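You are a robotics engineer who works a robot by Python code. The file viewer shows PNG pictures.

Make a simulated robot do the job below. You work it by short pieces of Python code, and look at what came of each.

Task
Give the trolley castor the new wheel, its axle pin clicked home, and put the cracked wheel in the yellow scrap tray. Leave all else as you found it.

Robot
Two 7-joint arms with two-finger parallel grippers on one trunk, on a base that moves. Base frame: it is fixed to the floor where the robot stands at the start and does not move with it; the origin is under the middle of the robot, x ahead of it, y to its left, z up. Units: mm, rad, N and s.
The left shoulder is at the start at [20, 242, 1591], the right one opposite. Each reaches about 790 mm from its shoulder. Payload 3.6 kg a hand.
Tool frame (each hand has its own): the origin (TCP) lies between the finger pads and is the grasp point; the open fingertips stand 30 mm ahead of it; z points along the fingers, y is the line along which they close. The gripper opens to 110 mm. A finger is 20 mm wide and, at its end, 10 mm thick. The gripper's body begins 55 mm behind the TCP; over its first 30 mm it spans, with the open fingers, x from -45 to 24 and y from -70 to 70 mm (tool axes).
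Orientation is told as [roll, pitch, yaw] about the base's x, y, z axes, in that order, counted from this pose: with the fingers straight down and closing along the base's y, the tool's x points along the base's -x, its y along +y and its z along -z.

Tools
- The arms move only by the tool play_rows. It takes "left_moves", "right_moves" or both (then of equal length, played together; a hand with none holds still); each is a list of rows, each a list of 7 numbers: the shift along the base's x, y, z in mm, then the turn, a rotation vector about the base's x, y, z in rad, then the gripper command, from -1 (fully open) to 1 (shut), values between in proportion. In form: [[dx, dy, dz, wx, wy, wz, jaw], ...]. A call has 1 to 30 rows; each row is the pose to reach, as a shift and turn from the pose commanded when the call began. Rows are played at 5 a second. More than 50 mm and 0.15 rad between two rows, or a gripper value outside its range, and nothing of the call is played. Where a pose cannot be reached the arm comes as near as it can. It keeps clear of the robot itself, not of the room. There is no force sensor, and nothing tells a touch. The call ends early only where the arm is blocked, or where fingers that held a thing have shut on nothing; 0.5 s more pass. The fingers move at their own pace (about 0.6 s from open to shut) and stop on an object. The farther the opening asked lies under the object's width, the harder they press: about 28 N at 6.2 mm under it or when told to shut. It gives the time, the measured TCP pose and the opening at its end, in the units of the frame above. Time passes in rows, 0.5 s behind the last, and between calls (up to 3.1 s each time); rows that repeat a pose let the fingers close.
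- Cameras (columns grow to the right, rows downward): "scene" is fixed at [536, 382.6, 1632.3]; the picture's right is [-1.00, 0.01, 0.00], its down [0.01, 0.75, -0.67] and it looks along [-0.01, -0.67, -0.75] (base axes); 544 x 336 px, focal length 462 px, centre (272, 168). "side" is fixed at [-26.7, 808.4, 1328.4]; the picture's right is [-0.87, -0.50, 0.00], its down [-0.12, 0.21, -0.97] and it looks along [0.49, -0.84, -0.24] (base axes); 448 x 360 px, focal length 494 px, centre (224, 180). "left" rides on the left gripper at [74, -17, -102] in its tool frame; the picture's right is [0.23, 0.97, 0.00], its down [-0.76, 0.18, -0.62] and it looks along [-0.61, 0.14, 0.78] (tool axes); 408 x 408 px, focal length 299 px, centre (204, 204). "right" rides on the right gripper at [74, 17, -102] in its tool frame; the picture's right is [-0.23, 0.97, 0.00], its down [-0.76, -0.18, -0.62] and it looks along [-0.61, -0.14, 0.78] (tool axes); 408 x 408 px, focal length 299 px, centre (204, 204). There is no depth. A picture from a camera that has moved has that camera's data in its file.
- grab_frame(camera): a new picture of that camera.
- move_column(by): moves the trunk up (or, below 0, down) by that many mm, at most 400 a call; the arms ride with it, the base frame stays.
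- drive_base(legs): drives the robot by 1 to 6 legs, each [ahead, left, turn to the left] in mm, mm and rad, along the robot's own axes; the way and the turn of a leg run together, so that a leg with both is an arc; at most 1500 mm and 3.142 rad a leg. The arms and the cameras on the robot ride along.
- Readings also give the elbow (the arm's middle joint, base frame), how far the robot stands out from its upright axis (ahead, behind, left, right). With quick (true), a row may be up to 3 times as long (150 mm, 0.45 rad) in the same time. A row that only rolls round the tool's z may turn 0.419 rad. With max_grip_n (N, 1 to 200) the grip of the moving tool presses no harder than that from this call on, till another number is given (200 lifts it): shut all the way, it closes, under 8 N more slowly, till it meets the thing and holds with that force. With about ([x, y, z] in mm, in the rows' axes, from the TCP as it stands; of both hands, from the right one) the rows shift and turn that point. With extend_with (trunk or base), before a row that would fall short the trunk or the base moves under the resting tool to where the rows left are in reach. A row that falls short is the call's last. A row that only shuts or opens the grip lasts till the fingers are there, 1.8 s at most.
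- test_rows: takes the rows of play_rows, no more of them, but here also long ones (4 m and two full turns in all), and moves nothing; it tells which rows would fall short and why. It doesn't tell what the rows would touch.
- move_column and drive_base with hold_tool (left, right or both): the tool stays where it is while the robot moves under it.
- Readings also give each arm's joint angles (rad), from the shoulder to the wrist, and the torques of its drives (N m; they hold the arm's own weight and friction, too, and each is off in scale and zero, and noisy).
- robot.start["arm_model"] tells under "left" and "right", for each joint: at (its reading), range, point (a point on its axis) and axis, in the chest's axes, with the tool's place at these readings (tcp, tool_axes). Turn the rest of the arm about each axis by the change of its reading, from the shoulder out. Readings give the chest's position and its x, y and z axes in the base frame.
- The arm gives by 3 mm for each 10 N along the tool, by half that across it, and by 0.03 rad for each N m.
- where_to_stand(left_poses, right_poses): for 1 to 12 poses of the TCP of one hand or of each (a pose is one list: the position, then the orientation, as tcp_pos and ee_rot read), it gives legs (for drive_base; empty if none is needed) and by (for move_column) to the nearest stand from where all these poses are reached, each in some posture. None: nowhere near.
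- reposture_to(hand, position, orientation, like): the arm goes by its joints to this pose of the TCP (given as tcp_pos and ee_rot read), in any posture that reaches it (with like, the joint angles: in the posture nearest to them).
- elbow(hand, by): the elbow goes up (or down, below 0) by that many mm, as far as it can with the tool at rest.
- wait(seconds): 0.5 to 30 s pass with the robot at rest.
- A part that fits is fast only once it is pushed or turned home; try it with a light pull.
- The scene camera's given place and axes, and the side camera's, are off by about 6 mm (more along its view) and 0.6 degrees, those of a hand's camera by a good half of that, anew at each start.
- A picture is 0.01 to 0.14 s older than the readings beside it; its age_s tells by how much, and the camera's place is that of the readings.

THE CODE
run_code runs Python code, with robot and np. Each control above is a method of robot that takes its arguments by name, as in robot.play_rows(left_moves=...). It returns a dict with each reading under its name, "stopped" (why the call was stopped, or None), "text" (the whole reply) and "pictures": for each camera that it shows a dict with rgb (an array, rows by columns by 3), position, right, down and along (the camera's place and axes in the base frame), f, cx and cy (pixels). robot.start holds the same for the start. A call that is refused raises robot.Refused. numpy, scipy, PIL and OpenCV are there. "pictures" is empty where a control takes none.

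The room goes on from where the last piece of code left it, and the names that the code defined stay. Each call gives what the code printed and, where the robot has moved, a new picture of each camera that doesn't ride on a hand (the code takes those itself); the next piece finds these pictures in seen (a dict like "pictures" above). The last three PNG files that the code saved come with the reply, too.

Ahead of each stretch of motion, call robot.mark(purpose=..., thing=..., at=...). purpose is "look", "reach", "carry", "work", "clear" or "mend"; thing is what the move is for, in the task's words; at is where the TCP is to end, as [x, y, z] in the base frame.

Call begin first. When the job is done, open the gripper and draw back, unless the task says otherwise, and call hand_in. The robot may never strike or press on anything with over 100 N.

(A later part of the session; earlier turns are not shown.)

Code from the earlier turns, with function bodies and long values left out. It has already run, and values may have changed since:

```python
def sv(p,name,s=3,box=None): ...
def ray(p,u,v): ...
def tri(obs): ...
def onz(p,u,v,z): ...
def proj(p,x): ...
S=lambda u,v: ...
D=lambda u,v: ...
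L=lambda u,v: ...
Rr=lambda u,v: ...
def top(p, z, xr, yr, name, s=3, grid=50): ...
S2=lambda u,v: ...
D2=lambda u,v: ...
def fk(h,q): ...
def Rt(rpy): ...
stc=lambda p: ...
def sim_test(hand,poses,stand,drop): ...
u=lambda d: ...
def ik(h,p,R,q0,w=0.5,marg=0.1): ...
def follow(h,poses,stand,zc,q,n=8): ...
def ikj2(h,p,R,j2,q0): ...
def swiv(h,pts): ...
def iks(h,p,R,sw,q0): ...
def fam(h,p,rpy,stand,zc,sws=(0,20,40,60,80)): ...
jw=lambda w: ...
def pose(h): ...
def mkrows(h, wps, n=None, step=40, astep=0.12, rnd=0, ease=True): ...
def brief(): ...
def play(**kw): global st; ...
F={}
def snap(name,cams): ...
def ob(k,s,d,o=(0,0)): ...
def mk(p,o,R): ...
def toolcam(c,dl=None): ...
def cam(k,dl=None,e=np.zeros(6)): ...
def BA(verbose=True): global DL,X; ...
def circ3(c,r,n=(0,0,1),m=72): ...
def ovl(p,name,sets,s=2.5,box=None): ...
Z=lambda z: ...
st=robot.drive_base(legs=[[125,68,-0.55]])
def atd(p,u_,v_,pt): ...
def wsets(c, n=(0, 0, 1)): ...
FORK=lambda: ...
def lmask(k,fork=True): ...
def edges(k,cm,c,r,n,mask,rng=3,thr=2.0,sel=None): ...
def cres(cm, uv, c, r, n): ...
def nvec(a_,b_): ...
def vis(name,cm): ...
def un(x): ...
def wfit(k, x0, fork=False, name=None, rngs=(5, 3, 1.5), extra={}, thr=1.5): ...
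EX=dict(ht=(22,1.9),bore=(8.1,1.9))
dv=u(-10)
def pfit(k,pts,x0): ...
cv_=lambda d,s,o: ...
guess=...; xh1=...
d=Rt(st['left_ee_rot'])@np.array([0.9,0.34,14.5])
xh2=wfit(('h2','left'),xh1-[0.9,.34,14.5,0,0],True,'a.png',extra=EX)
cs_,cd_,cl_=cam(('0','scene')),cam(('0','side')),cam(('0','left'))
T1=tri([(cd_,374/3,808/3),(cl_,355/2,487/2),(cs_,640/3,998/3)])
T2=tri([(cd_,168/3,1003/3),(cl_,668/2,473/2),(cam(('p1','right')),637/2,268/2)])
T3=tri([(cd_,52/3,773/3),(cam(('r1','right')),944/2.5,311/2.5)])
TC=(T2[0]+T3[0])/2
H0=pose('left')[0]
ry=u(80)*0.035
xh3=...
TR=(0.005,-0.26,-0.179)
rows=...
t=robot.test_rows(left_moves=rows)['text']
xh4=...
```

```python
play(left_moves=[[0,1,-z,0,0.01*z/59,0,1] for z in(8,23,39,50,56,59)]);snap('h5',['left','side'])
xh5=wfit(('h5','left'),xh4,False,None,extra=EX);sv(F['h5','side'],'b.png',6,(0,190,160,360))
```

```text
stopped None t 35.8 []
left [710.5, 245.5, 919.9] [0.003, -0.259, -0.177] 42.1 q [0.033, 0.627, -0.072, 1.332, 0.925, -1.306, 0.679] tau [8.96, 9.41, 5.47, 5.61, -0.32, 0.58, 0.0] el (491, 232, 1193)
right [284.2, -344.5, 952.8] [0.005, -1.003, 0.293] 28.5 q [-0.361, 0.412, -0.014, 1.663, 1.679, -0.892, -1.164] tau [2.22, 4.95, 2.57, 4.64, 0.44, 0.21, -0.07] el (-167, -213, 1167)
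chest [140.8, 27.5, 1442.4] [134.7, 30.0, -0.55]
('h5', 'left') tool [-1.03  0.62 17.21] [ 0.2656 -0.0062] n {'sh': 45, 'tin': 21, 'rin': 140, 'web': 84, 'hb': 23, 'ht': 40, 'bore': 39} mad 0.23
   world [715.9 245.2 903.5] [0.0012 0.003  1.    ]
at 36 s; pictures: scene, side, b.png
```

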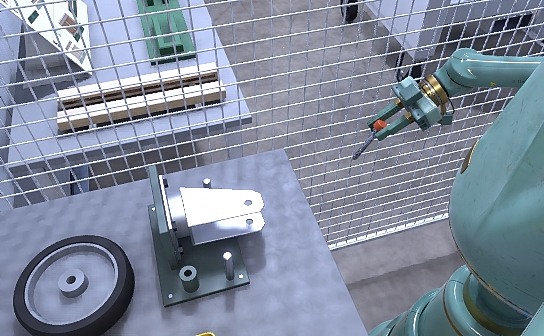

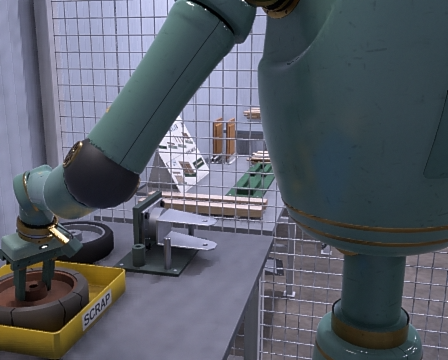

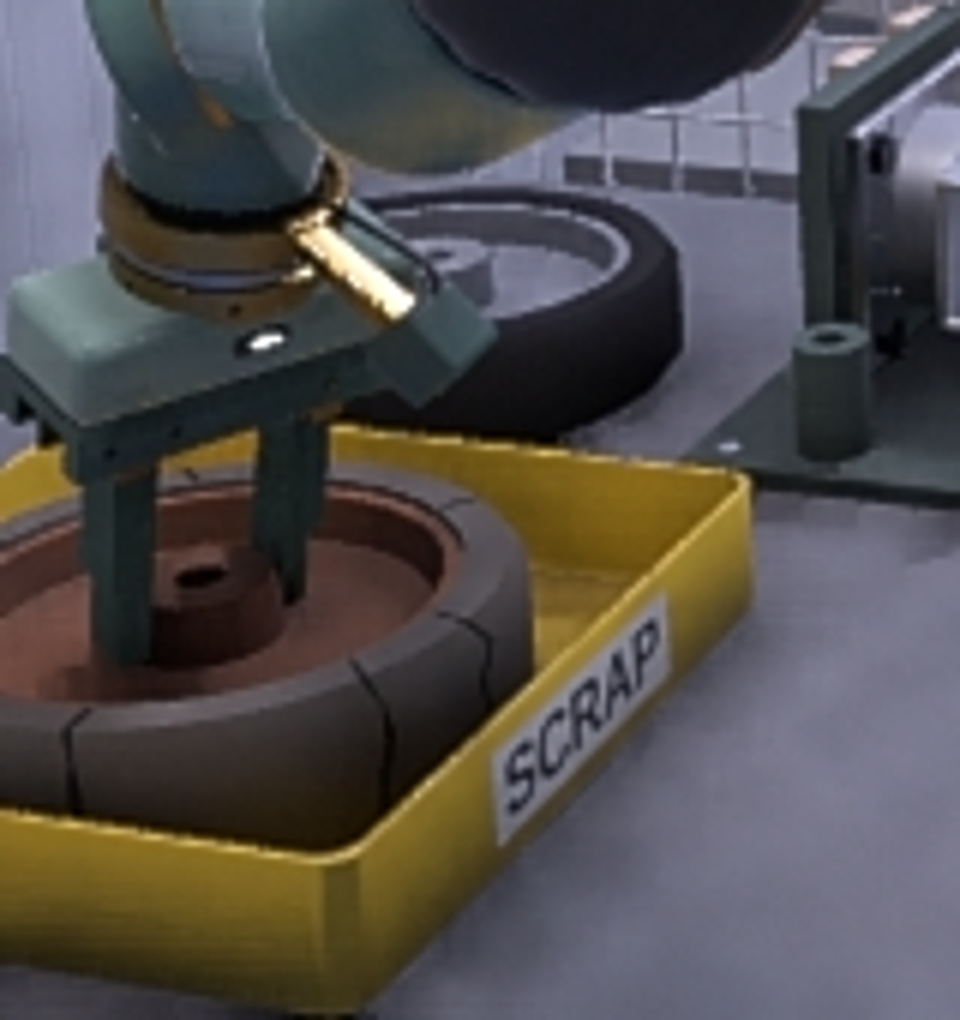

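```python
NH=(0,-0.35,-0.37);dn=u(np.degrees(-0.37));TN=X['nhub']*[1,1,0]-9*dn+Z(916)
robot.mark(purpose='clear',thing='cracked wheel',at=[710,245,960])
play(left_moves=[[0,0,-1.5,0,0,0,jw(68)]])
p0=pose('left')[0]
rows=mkrows('left',[(p0+[0,0,60],None,None),(TN-4*dn+Z(255),NH,None)],step=44,rnd=30)
t=robot.test_rows(left_moves=rows)['text'];print(len(rows),t,st['left_gripper_width'])
if t.startswith('every') and st['left_gripper_width']>60:
    robot.mark(purpose='reach',thing='new wheel',at=list(TN))
    play(left_moves=rows);snap('n1',['left','side'])
    sv(F['n1','left'],'a.png',2.5);sv(F['n1','side'],'b.png',6,(0,190,160,360))
```

```text
stopped None t 36.5 []
left [709.4, 247.9, 919.6] [-0.001, -0.261, -0.177] 68.1 q [0.033, 0.627, -0.072, 1.323, 0.927, -1.295, 0.668] tau [6.31, 7.09, 3.24, 2.92, 0.12, 0.34, -0.07] el (491, 232, 1193)
right [283.3, -343.6, 953.4] [0.005, -1.001, 0.292] 28.5 q [-0.361, 0.412, -0.014, 1.663, 1.679, -0.892, -1.166] tau [1.86, 5.07, 2.6, 5.0, 0.47, 0.17, -0.07] el (-167, -213, 1167)
chest [140.0, 28.8, 1442.7] [134.7, 30.0, -0.55]
12 every row is in reach 68.1
stopped None t 39.3 []
left [873.0, -6.8, 1167.6] [0.007, -0.339, -0.368] 68.4 q [1.066, 0.318, -0.368, 0.77, 0.937, -1.716, 0.719] tau [19.22, 2.02, 2.53, 5.59, -0.12, 0.4, -0.03] el (581, -10, 1318)
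right [283.8, -343.8, 953.5] [0.005, -1.001, 0.292] 28.5 q [-0.361, 0.412, -0.014, 1.665, 1.679, -0.892, -1.164] tau [1.98, 5.95, 2.58, 4.78, 0.49, 0.18, -0.11] el (-167, -213, 1167)
chest [140.8, 29.2, 1443.2] [134.7, 30.0, -0.55]
at 39 s; pictures: scene, side, a.png, b.png
```

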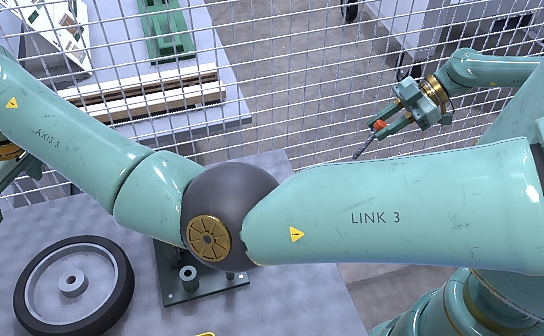

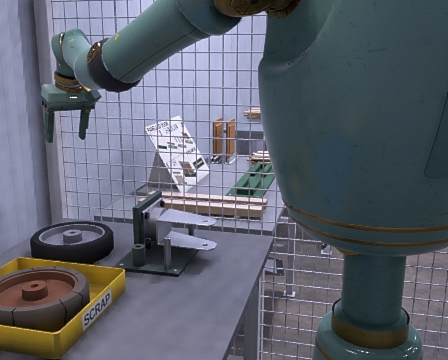

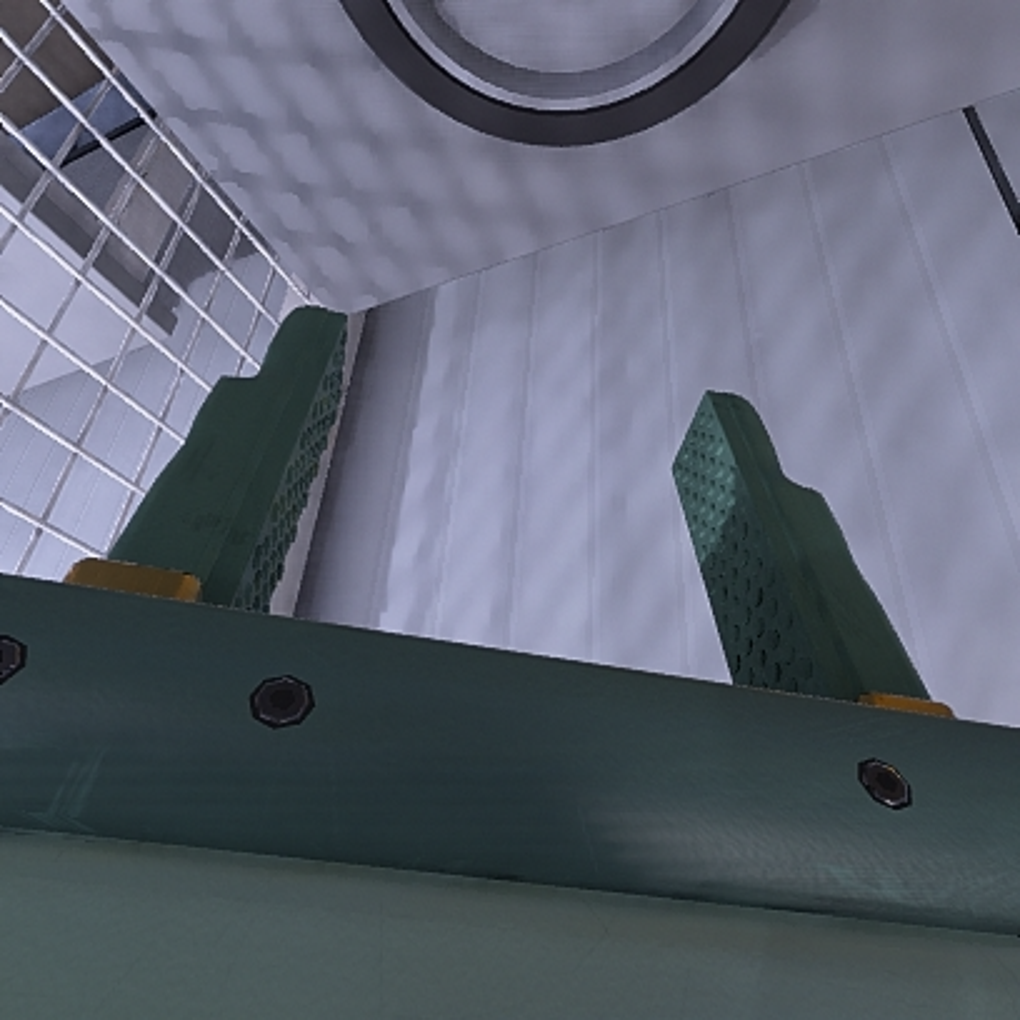

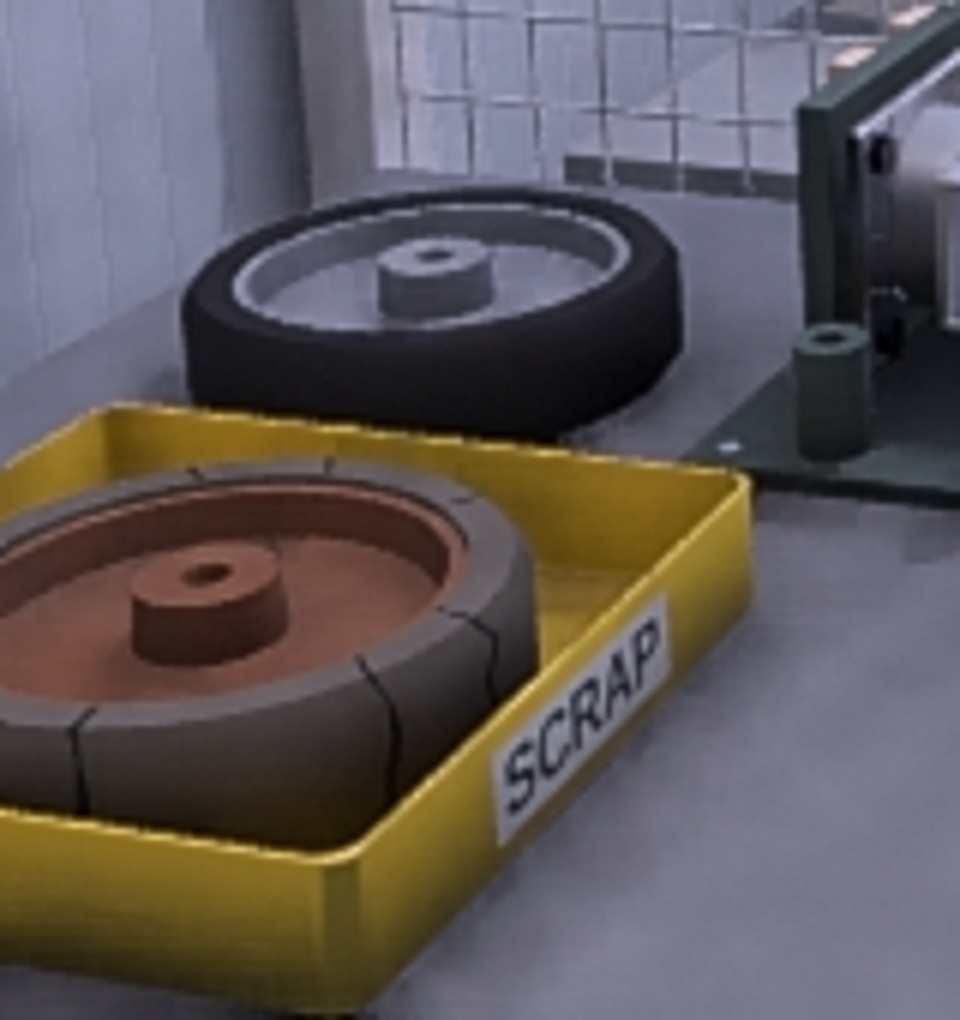

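```python
robot.mark(purpose='reach',thing='new wheel',at=list(TN))
st=robot.move_column(by=-222);brief();print(st['chest axes'],st['trunk travel left (down, up)']);snap('n2',['left'])
k=('n2','left');xn2=wfit(k,guess(k,X['nhub']-Z(2)),False,'a.png',extra=EX)
```

```text
stopped None t 42.5 []
left [871.6, -4.4, 946.6] [0.005, -0.342, -0.368] 68.4 q [0.969, 0.223, -0.016, 1.124, 0.801, -2.005, 0.749] tau [17.69, 2.08, 1.05, 5.48, -0.09, 0.39, -0.07] el (576, -30, 1039)
right [282.4, -343.2, 730.9] [0.005, -1.002, 0.293] 28.5 q [-0.37, 0.585, -0.145, 1.749, 1.777, -0.648, -1.267] tau [1.17, 5.57, 2.95, 4.42, 0.39, 0.09, -0.1] el (-186, -258, 970)
chest [173.3, 9.6, 1220.1] [134.7, 30.0, -0.55]
[[0.8471, -0.5178, -0.1197], [0.5215, 0.8532, 0.0], [0.1021, -0.0624, 0.9928]] [-334.0, 429.0]
('n2', 'left') tool [ 3.71 -0.57 48.36] [ 0.3589 -0.0098] n {'sh': 122, 'tin': 23, 'rin': 136, 'web': 83, 'hb': 24, 'ht': 62, 'bore': 40} mad 0.22
   world [883.4  -9.3 899.8] [0.004  0.0033 1.    ]
at 43 s; pictures: scene, side, a.png
```

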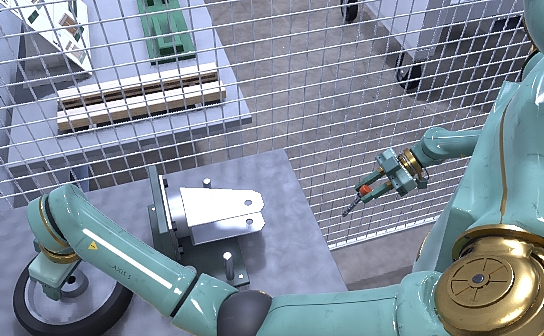

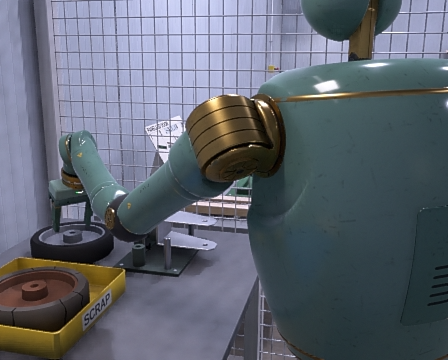

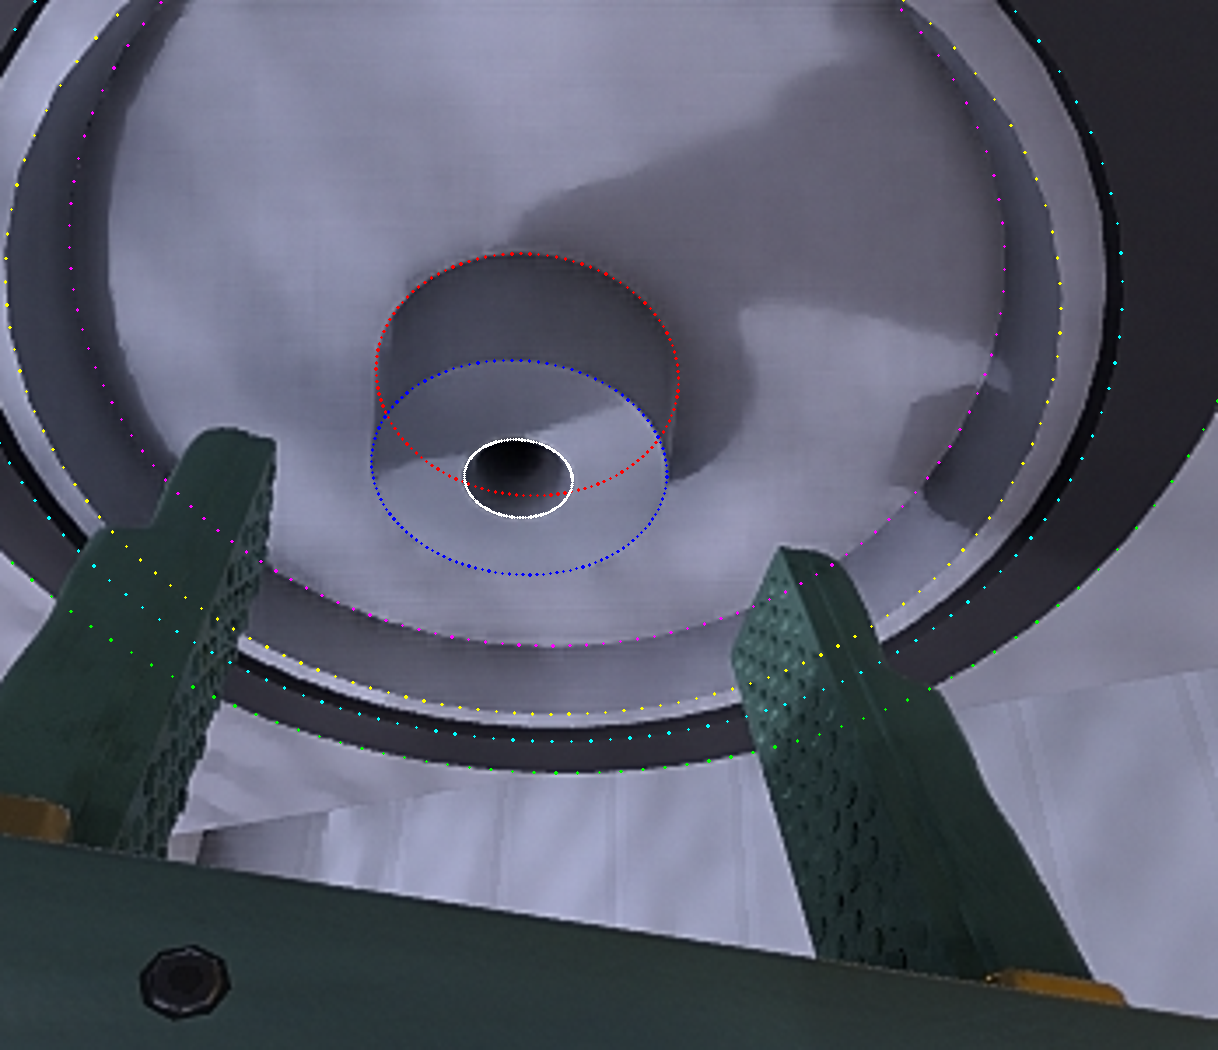

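```python
d=Rt(st['left_ee_rot'])@(xn2[:3]-[-3.9,0.5,17.4]);print(d)
play(left_moves=[list(d*0.35)+[0,0,0,jw(68)],list(d*0.8)+[0,0,0,jw(64)],list(d)+[0,0,0,jw(58)],list(d)+[0,0,0,1]]);snap('n3',['left'])
xn3=wfit(('n3','left'),np.r_[-3.9,.5,17.4,xn2[3:]],False,'a.png',extra=EX)
```

```text
[  2.67149531  -2.008849   -31.72320722]
stopped None t 44.1 []
left [875.8, -6.5, 915.9] [0.003, -0.343, -0.371] 45.5 q [0.953, 0.234, -0.052, 1.044, 0.761, -1.868, 0.689] tau [16.06, 2.04, 1.26, 5.31, -0.03, 0.57, -0.03] el (577, -25, 1033)
right [282.4, -343.4, 730.8] [0.004, -1.002, 0.291] 28.5 q [-0.368, 0.585, -0.145, 1.749, 1.777, -0.648, -1.265] tau [0.9, 5.71, 2.96, 4.63, 0.34, 0.14, -0.08] el (-189, -259, 971)
chest [172.9, 9.6, 1220.0] [134.7, 30.0, -0.55]
('n3', 'left') tool [-3.48  0.62 17.65] [ 0.3558 -0.0074] n {'sh': 60, 'tin': 22, 'rin': 154, 'web': 78, 'hb': 22, 'ht': 44, 'bore': 40} mad 0.21
   world [884.6  -9.2 900.4] [4.0e-04 4.3e-03 1.0e+00]
at 44 s; pictures: scene, side, a.png
```

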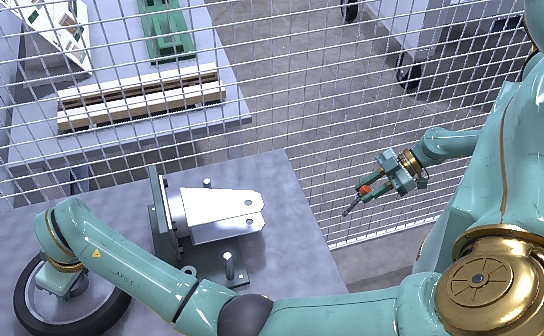

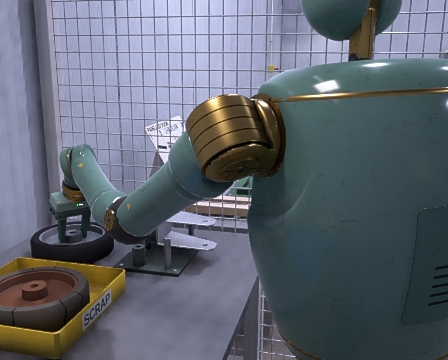

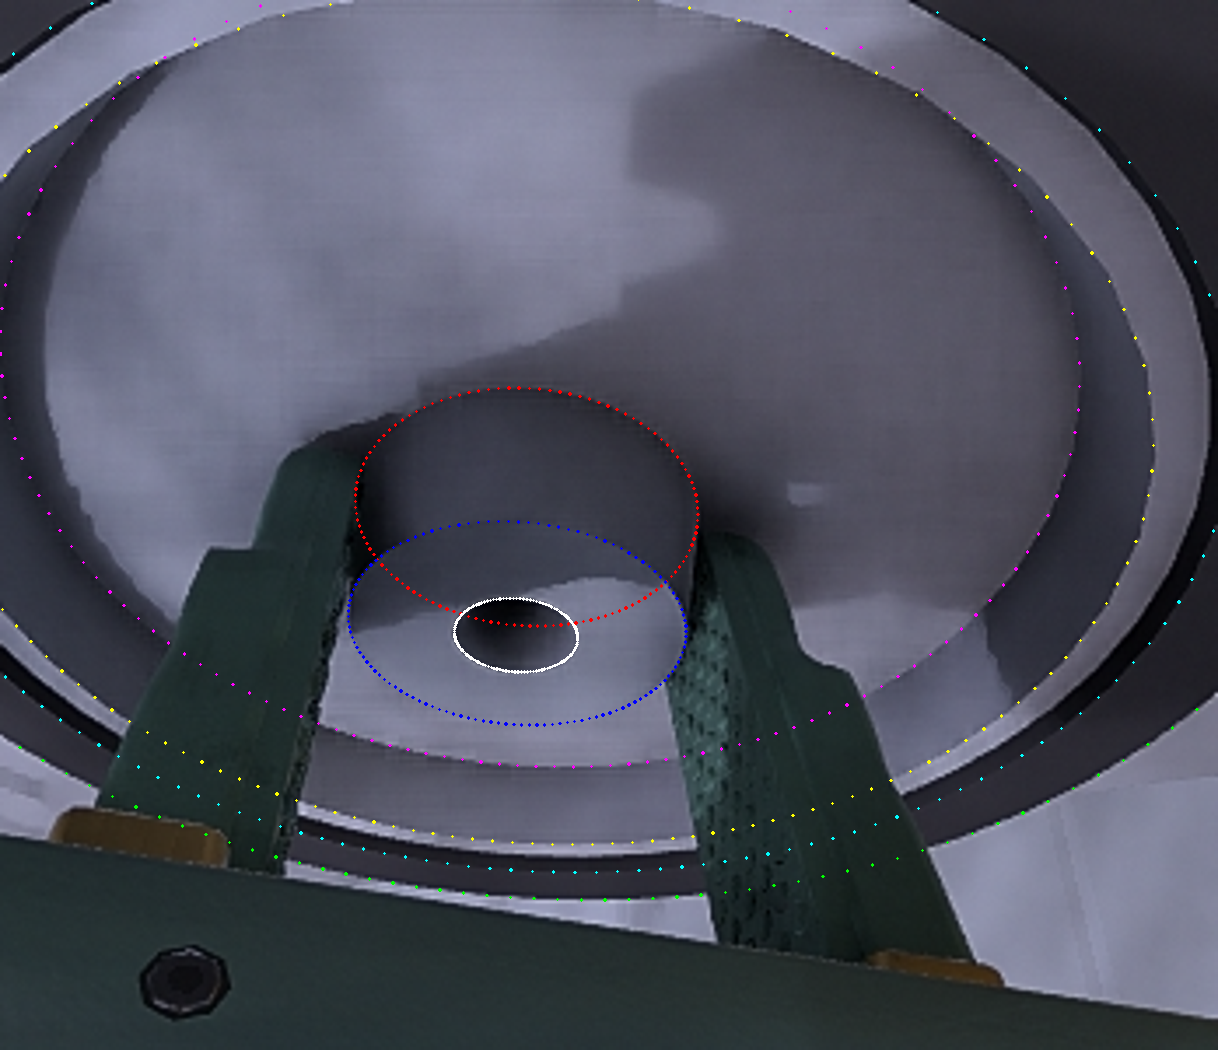

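```python
robot.mark(purpose='carry',thing='new wheel',at=[436,-80,957])
play(left_moves=[[-z*0.25,z*0.1,z,0,0,0,1] for z in(1,5,13,24,33,38)]);snap('n4',['left'])
xn4=wfit(('n4','left'),xn3,False,None,extra=EX)
if abs(xn4[2]-xn3[2])<2 and abs(xn4[3]-xn3[3])<0.05 and st['left_gripper_width']>40:
    st=robot.move_column(by=222);brief();snap('n5',['left'])
    xn5=wfit(('n5','left'),xn4,False,'a.png',extra=EX)
```

```text
stopped None t 45.8 []
left [865.8, -1.7, 950.3] [0.005, -0.337, -0.371] 45.5 q [0.948, 0.209, 0.01, 1.18, 0.819, -2.07, 0.77] tau [25.87, 3.75, 1.63, 9.75, -0.11, 0.96, -0.07] el (572, -30, 1032)
right [284.4, -343.0, 730.4] [0.006, -1.0, 0.291] 28.5 q [-0.368, 0.585, -0.145, 1.751, 1.775, -0.648, -1.265] tau [0.87, 5.58, 2.92, 4.52, 0.38, 0.13, -0.12] el (-189, -259, 971)
chest [174.8, 8.1, 1219.5] [134.7, 30.0, -0.55]
('n4', 'left') tool [-3.39  0.6  17.72] [ 0.3529 -0.0035] n {'sh': 60, 'tin': 24, 'rin': 154, 'web': 78, 'hb': 23, 'ht': 38, 'bore': 40} mad 0.18
   world [874.5  -4.3 934.7] [ 0.0016 -0.0021  1.    ]
stopped None t 49.0 []
left [865.5, -4.4, 1171.5] [0.004, -0.346, -0.372] 45.5 q [0.993, 0.122, 0.143, 0.89, 0.538, -1.85, 0.567] tau [28.38, 2.09, -0.2, 10.84, 0.12, 1.0, -0.02] el (550, -39, 1297)
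right [283.1, -343.6, 951.8] [0.004, -1.001, 0.294] 28.5 q [-0.332, 0.627, -0.243, 1.665, 1.791, -0.616, -1.23] tau [1.75, 6.57, 3.46, 4.64, 0.38, 0.11, -0.05] el (-197, -263, 1190)
chest [142.2, 27.5, 1441.7] [134.7, 30.0, -0.55]
('n5', 'left') tool [-3.4   0.6  17.72] [ 0.3529 -0.0036] n {'sh': 60, 'tin': 24, 'rin': 154, 'web': 78, 'hb': 23, 'ht': 43, 'bore': 40} mad 0.18
   world [ 874.3   -7.1 1156. ] [-0.0064  0.0021  1.    ]
at 49 s; pictures: scene, side, a.png
```

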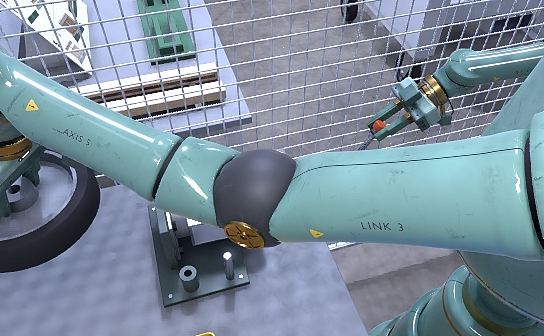

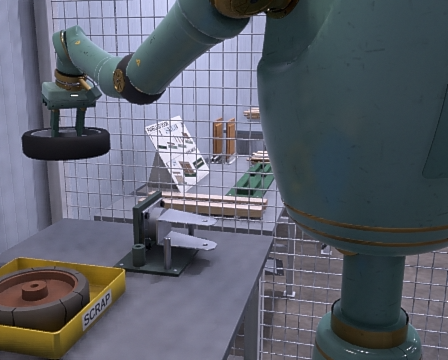

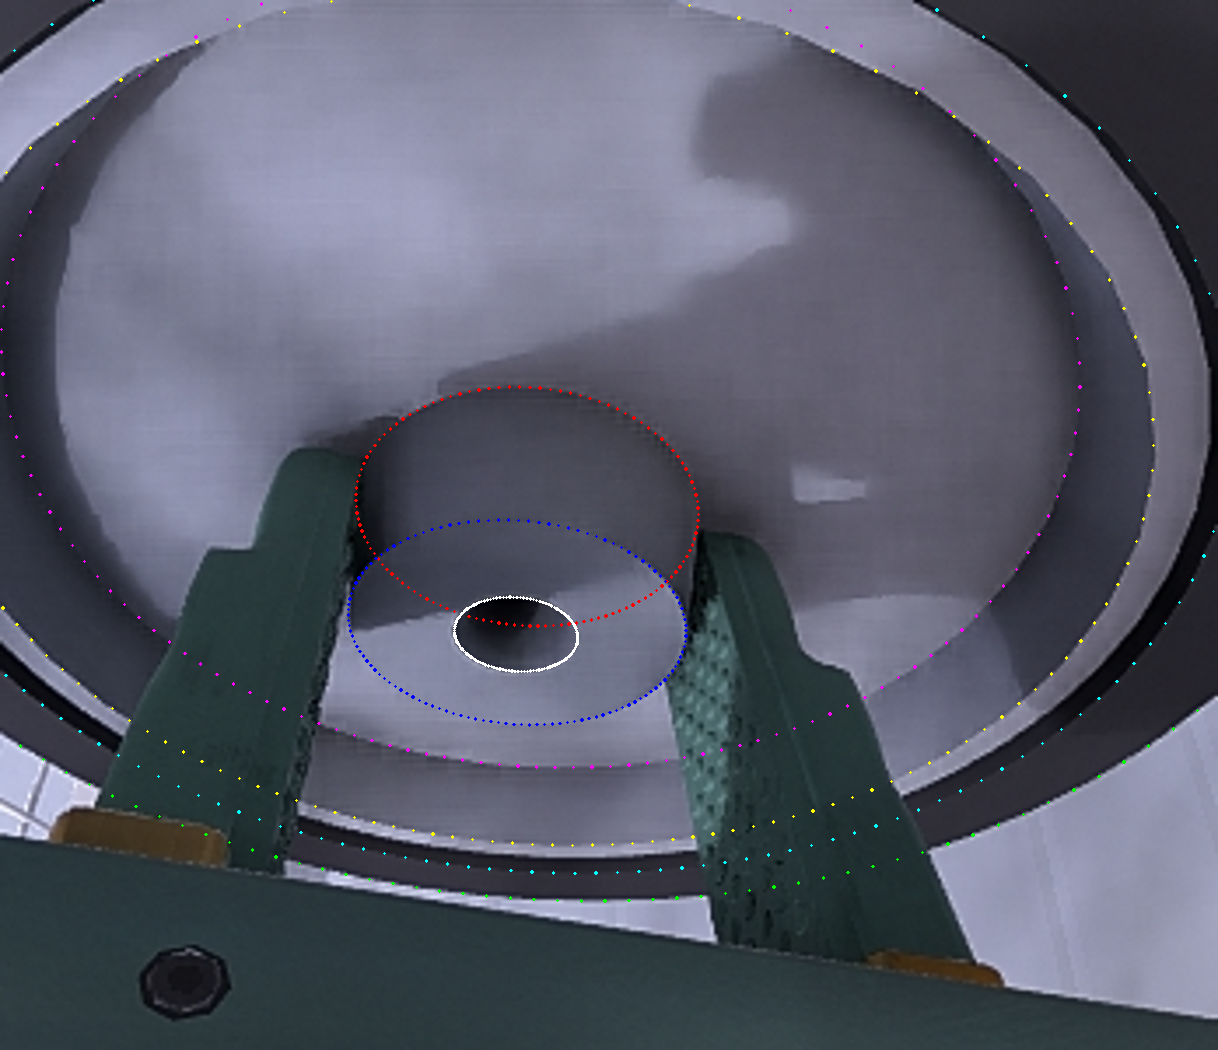

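```python
IN=(-0.001,-0.339,np.radians(-10));off=Rt(IN)@xn5[:3];E0=np.array([440,-86,941.])-off;print(off,E0)
rows=mkrows('left',[((570,8,1080),None,1),((470,-12,1025),IN,1),(E0+[1,12,14],None,1),(E0,None,1)],step=38,rnd=22)
t=robot.test_rows(left_moves=rows)['text'];print(len(rows),t)
if t.startswith('every'):
    robot.mark(purpose='carry',thing='new wheel',at=list(E0))
    play(left_moves=rows);snap('i1',['left','right'])
    xi1=wfit(('i1','left'),xn5,False,None,extra=EX)
    def wworld(k,x):
        R=Rt(F[k]['rot']);return F[k]['tcp']+R@x[:3],R@(-nvec(*x[3:]))
    c,n=wworld(('i1','left'),xi1)
    ovl(cam(('i1','right')),'c.png',[circ3(c,94,n),circ3(c-50*n,94,n),FORK()*[1,1,0]+Z(944),FORK()*[1,1,0]+Z(888)],7,(230,60,408,200))
```

```text
[  9.06720849  -1.00553046 -15.5842163 ] [430.93279151 -84.99446954 956.5842163 ]
17 every row is in reach
stopped None t 52.8 []
left [432.5, -84.8, 957.7] [0.003, -0.339, -0.176] 45.5 q [-0.049, -0.033, -0.677, 1.728, 0.229, -1.848, 1.611] tau [9.11, -6.74, -0.16, 10.27, -0.96, -0.02, -0.08] el (314, 113, 1130)
right [282.5, -344.0, 953.5] [0.006, -1.004, 0.291] 28.5 q [-0.332, 0.627, -0.243, 1.667, 1.791, -0.616, -1.229] tau [1.82, 6.89, 3.57, 4.37, 0.37, 0.12, -0.1] el (-197, -263, 1190)
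chest [140.6, 28.3, 1442.2] [134.7, 30.0, -0.55]
('i1', 'left') tool [-3.55  0.6  17.86] [ 0.3633 -0.0025] n {'sh': 68, 'tin': 25, 'rin': 156, 'web': 87, 'hb': 21, 'ht': 41, 'bore': 40} mad 0.23
   world [441.8 -85.8 942. ] [ 0.0093 -0.0022  1.    ]
at 53 s; pictures: scene, side, c.png
```

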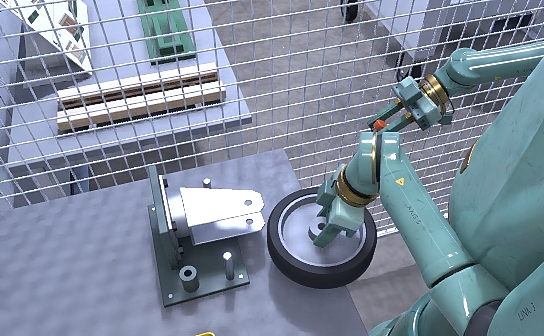

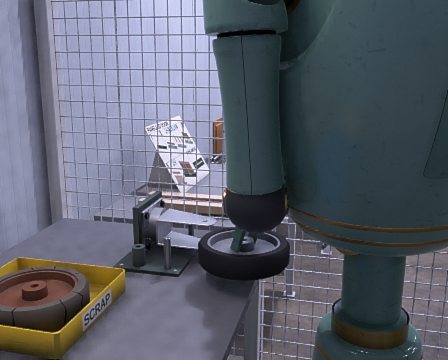

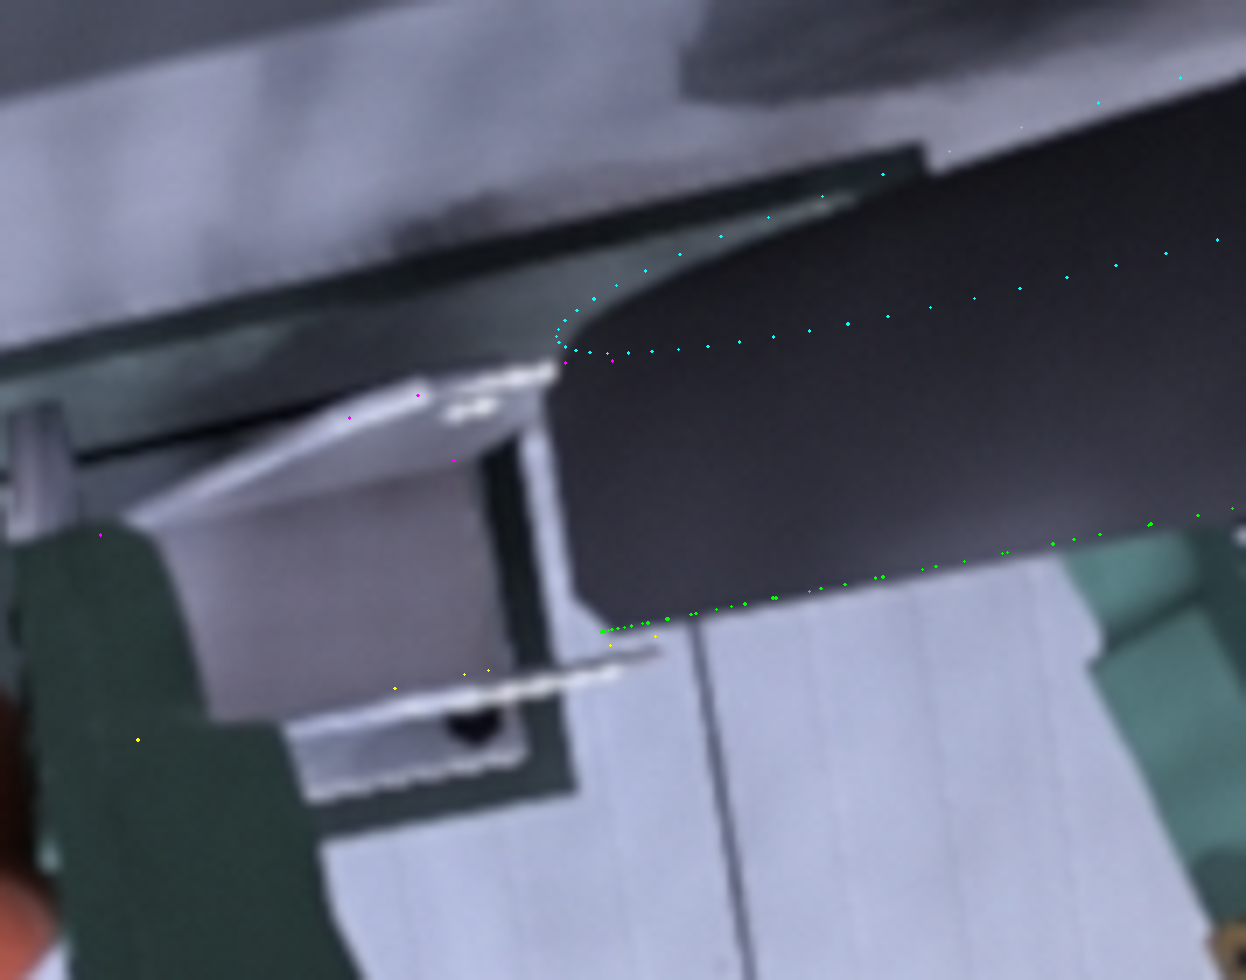

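```python
AX=np.array([575.2,-138.6,0]);IN=(0.001,-0.347,np.radians(-3));off=Rt(IN)@xi1[:3]
E1=AX-60*dv+Z(941.3)-off
rows=mkrows('left',[(E1-25*dv+[0,3,0],IN,1),(E1,None,1)],n=7,step=20,rnd=10)
robot.mark(purpose='carry',thing='new wheel',at=list(AX-24.5*dv+Z(941)-off))
play(left_moves=rows);snap('i2',['left','right'])
xi2=wfit(('i2','left'),xi1,True,None,extra=EX);c,n=wworld(('i2','left'),xi2)
ovl(cam(('i2','left')),'a.png',[FORK(),circ3(X['hole'],9.5),circ3(c+1.9*n,22,n)],6,(110,110,310,270))
sv(F['i2','right'],'c.png',9,(260,90,408,190))
```

```text
stopped None t 54.6 []
left [506.5, -128.2, 957.3] [-0.005, -0.342, -0.054] 45.5 q [0.211, -0.084, -0.632, 1.443, 0.309, -1.812, 1.7] tau [14.5, -7.05, 0.86, 9.74, -1.08, -0.08, -0.07] el (359, 43, 1143)
right [282.6, -344.0, 953.4] [0.005, -1.002, 0.294] 28.5 q [-0.333, 0.627, -0.243, 1.669, 1.791, -0.616, -1.229] tau [2.31, 6.24, 3.43, 4.4, 0.32, 0.2, -0.1] el (-194, -264, 1191)
chest [140.8, 28.3, 1442.0] [134.7, 30.0, -0.55]
('i2', 'left') tool [-3.56  0.61 17.86] [ 0.3636 -0.003 ] n {'sh': 55, 'tin': 25, 'rin': 134, 'web': 66, 'hb': 22, 'ht': 45, 'bore': 40} mad 0.22
   world [ 515.9 -128.2  941.7] [0.0071 0.0072 0.9999]
at 55 s; pictures: scene, side, a.png, c.png
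```

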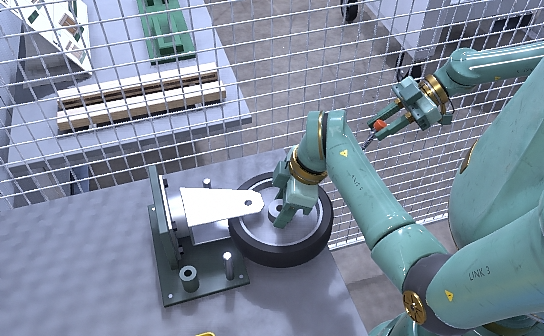

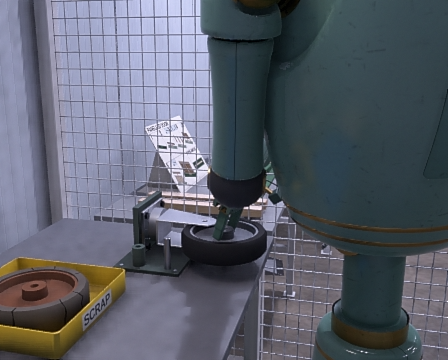

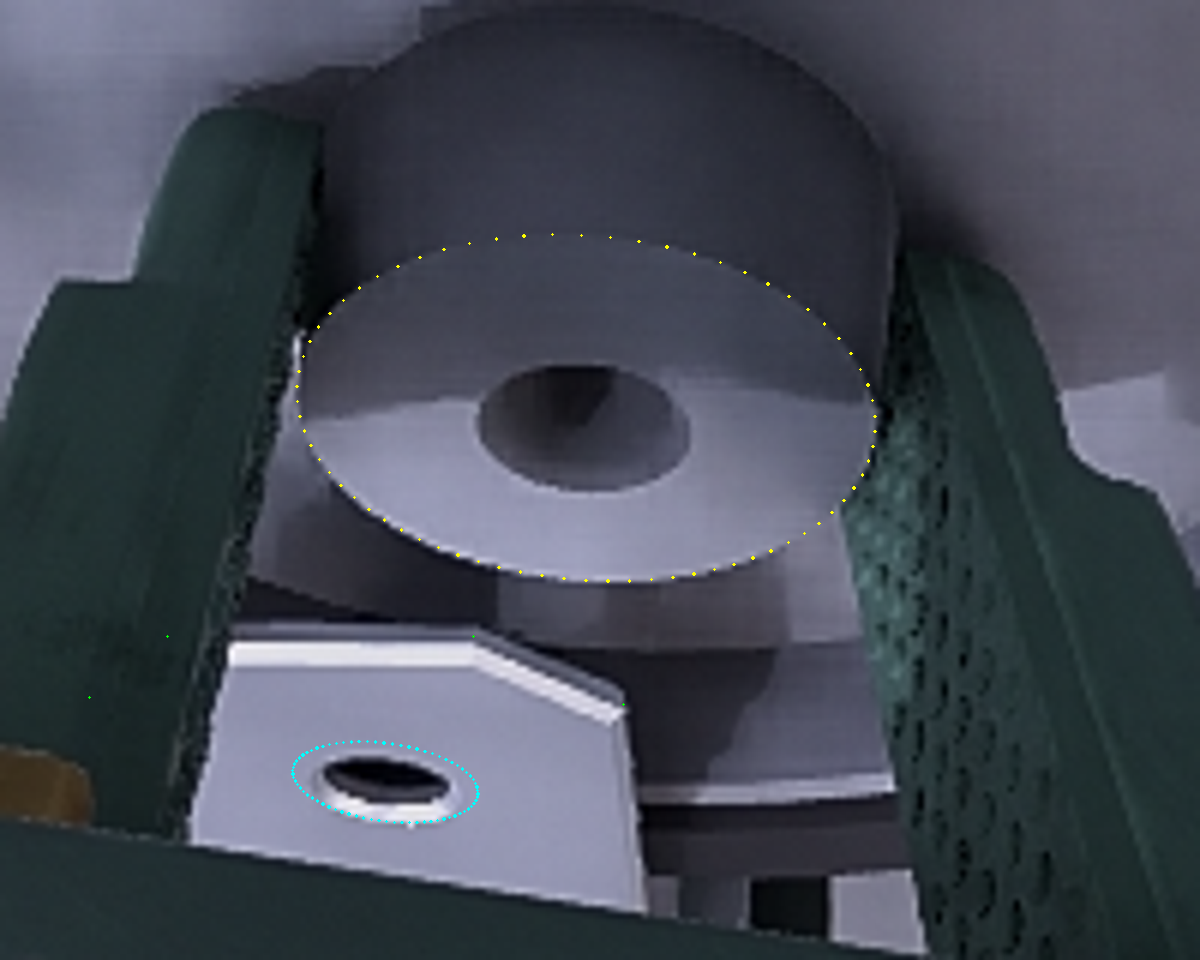

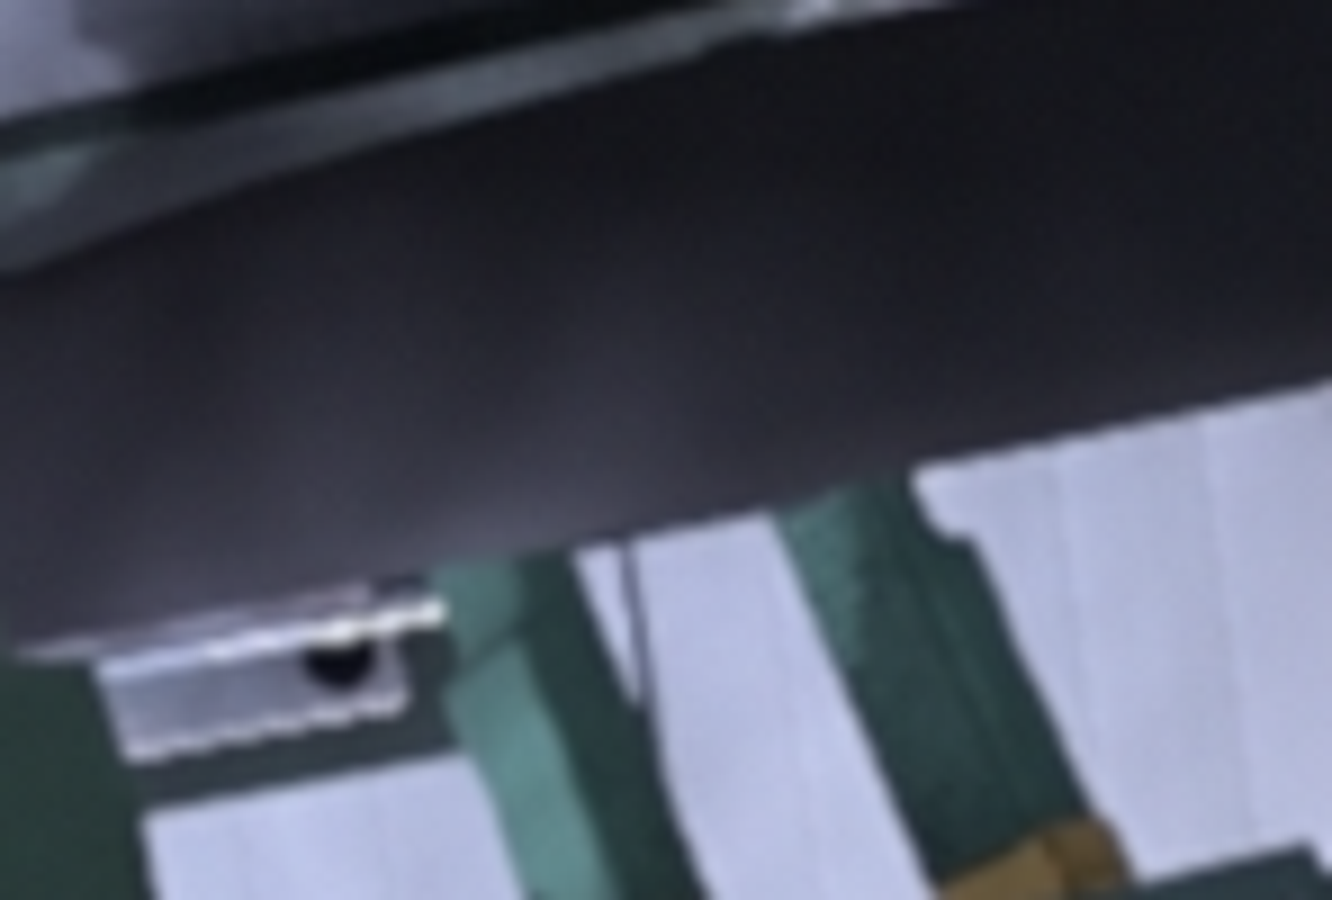

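```python
d=(AX-24.5*dv+Z(941))-c;print(d)
play(left_moves=[[d[0]*f_,d[1]*f_,-0.7,0.003,-0.003,0,1] for f_ in(0.08,0.22,0.38,0.56,0.75,0.91,1)]);snap('i3',['left','right'])
xi3=wfit(('i3','left'),xi2,True,None,extra=EX);c,n=wworld(('i3','left'),xi3)
ovl(cam(('i3','left')),'a.png',[FORK(),circ3(X['hole'],9.5),circ3(c+1.9*n,22,n)],6,(110,110,310,270))
```

```text
[35.21598912 -6.15653648 -0.66168113]
stopped None t 56.2 []
left [536.3, -134.1, 957.5] [0.004, -0.342, -0.055] 45.5 q [0.302, -0.068, -0.623, 1.344, 0.351, -1.768, 1.672] tau [19.86, -4.92, 3.28, 10.93, -2.33, 0.0, 0.1] el (383, 28, 1152)
right [283.1, -344.6, 954.1] [0.004, -1.003, 0.294] 28.5 q [-0.332, 0.625, -0.243, 1.665, 1.792, -0.618, -1.232] tau [1.94, 6.91, 3.49, 4.63, 0.25, 0.25, -0.06] el (-195, -265, 1190)
chest [139.1, 27.6, 1443.1] [134.6, 30.0, -0.55]
('i3', 'left') tool [-3.56  0.6  17.89] [ 0.3635 -0.0029] n {'sh': 49, 'tin': 25, 'rin': 127, 'web': 58, 'hb': 22, 'ht': 21, 'bore': 18} mad 0.18
   world [ 545.7 -133.9  941.8] [ 0.0065 -0.0014  1.    ]
at 56 s; pictures: scene, side, a.png
```

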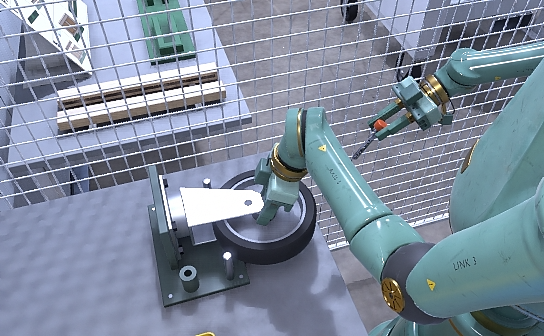

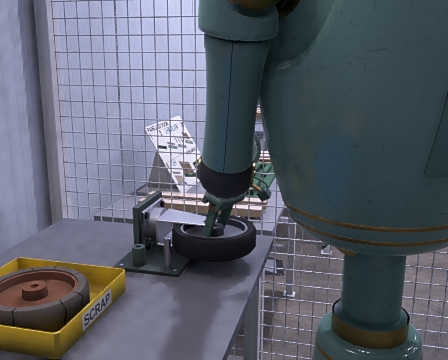

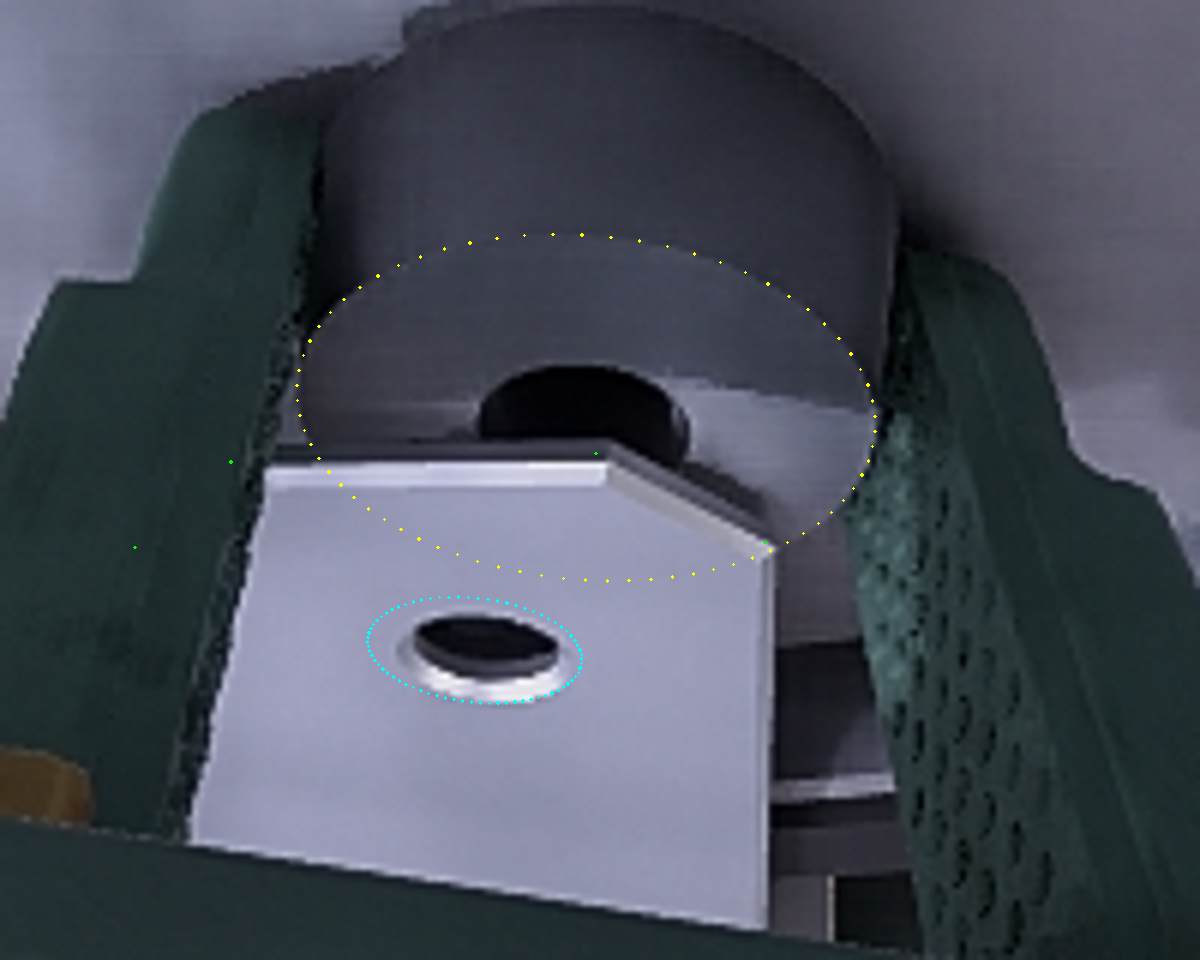

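```python
robot.mark(purpose='carry',thing='new wheel',at=[540.5,-130.5,955])
play(left_moves=[[-2,1.9,0,0,0,-0.12,1],[-1.2,3.8,-1,0,0,-0.24,1],[-1.2,3.8,-3,0,0,-0.24,1]]);snap('i4',['left'])
xi4=wfit(('i4','left'),xi3,True,None,extra=EX);c,n=wworld(('i4','left'),xi4)
ovl(cam(('i4','left')),'a.png',[FORK(),circ3(X['hole'],9.5),circ3(c+1.9*n,22,n)],6,(110,110,310,270))
```

```text
stopped None t 57.1 []
left [538.7, -131.9, 955.9] [0.004, -0.349, -0.294] 45.5 q [0.3, 0.017, -0.681, 1.407, 0.426, -1.696, 1.456] tau [14.31, -5.4, 2.18, 9.13, -0.8, 0.29, -0.02] el (402, 43, 1150)
right [283.7, -344.6, 954.0] [0.004, -1.001, 0.291] 28.5 q [-0.332, 0.627, -0.243, 1.665, 1.792, -0.616, -1.232] tau [2.18, 6.28, 3.29, 4.24, 0.31, 0.17, -0.1] el (-195, -265, 1190)
chest [141.4, 29.3, 1442.9] [134.8, 30.0, -0.55]
('i4', 'left') tool [-3.55  0.6  17.9 ] [ 0.3636 -0.0031] n {'sh': 41, 'tin': 24, 'rin': 123, 'web': 51, 'hb': 22, 'ht': 18, 'bore': 18} mad 0.22
   world [ 547.9 -134.   940.3] [-5.e-04 -7.e-04  1.e+00]
at 57 s; pictures: scene, side, a.png
```

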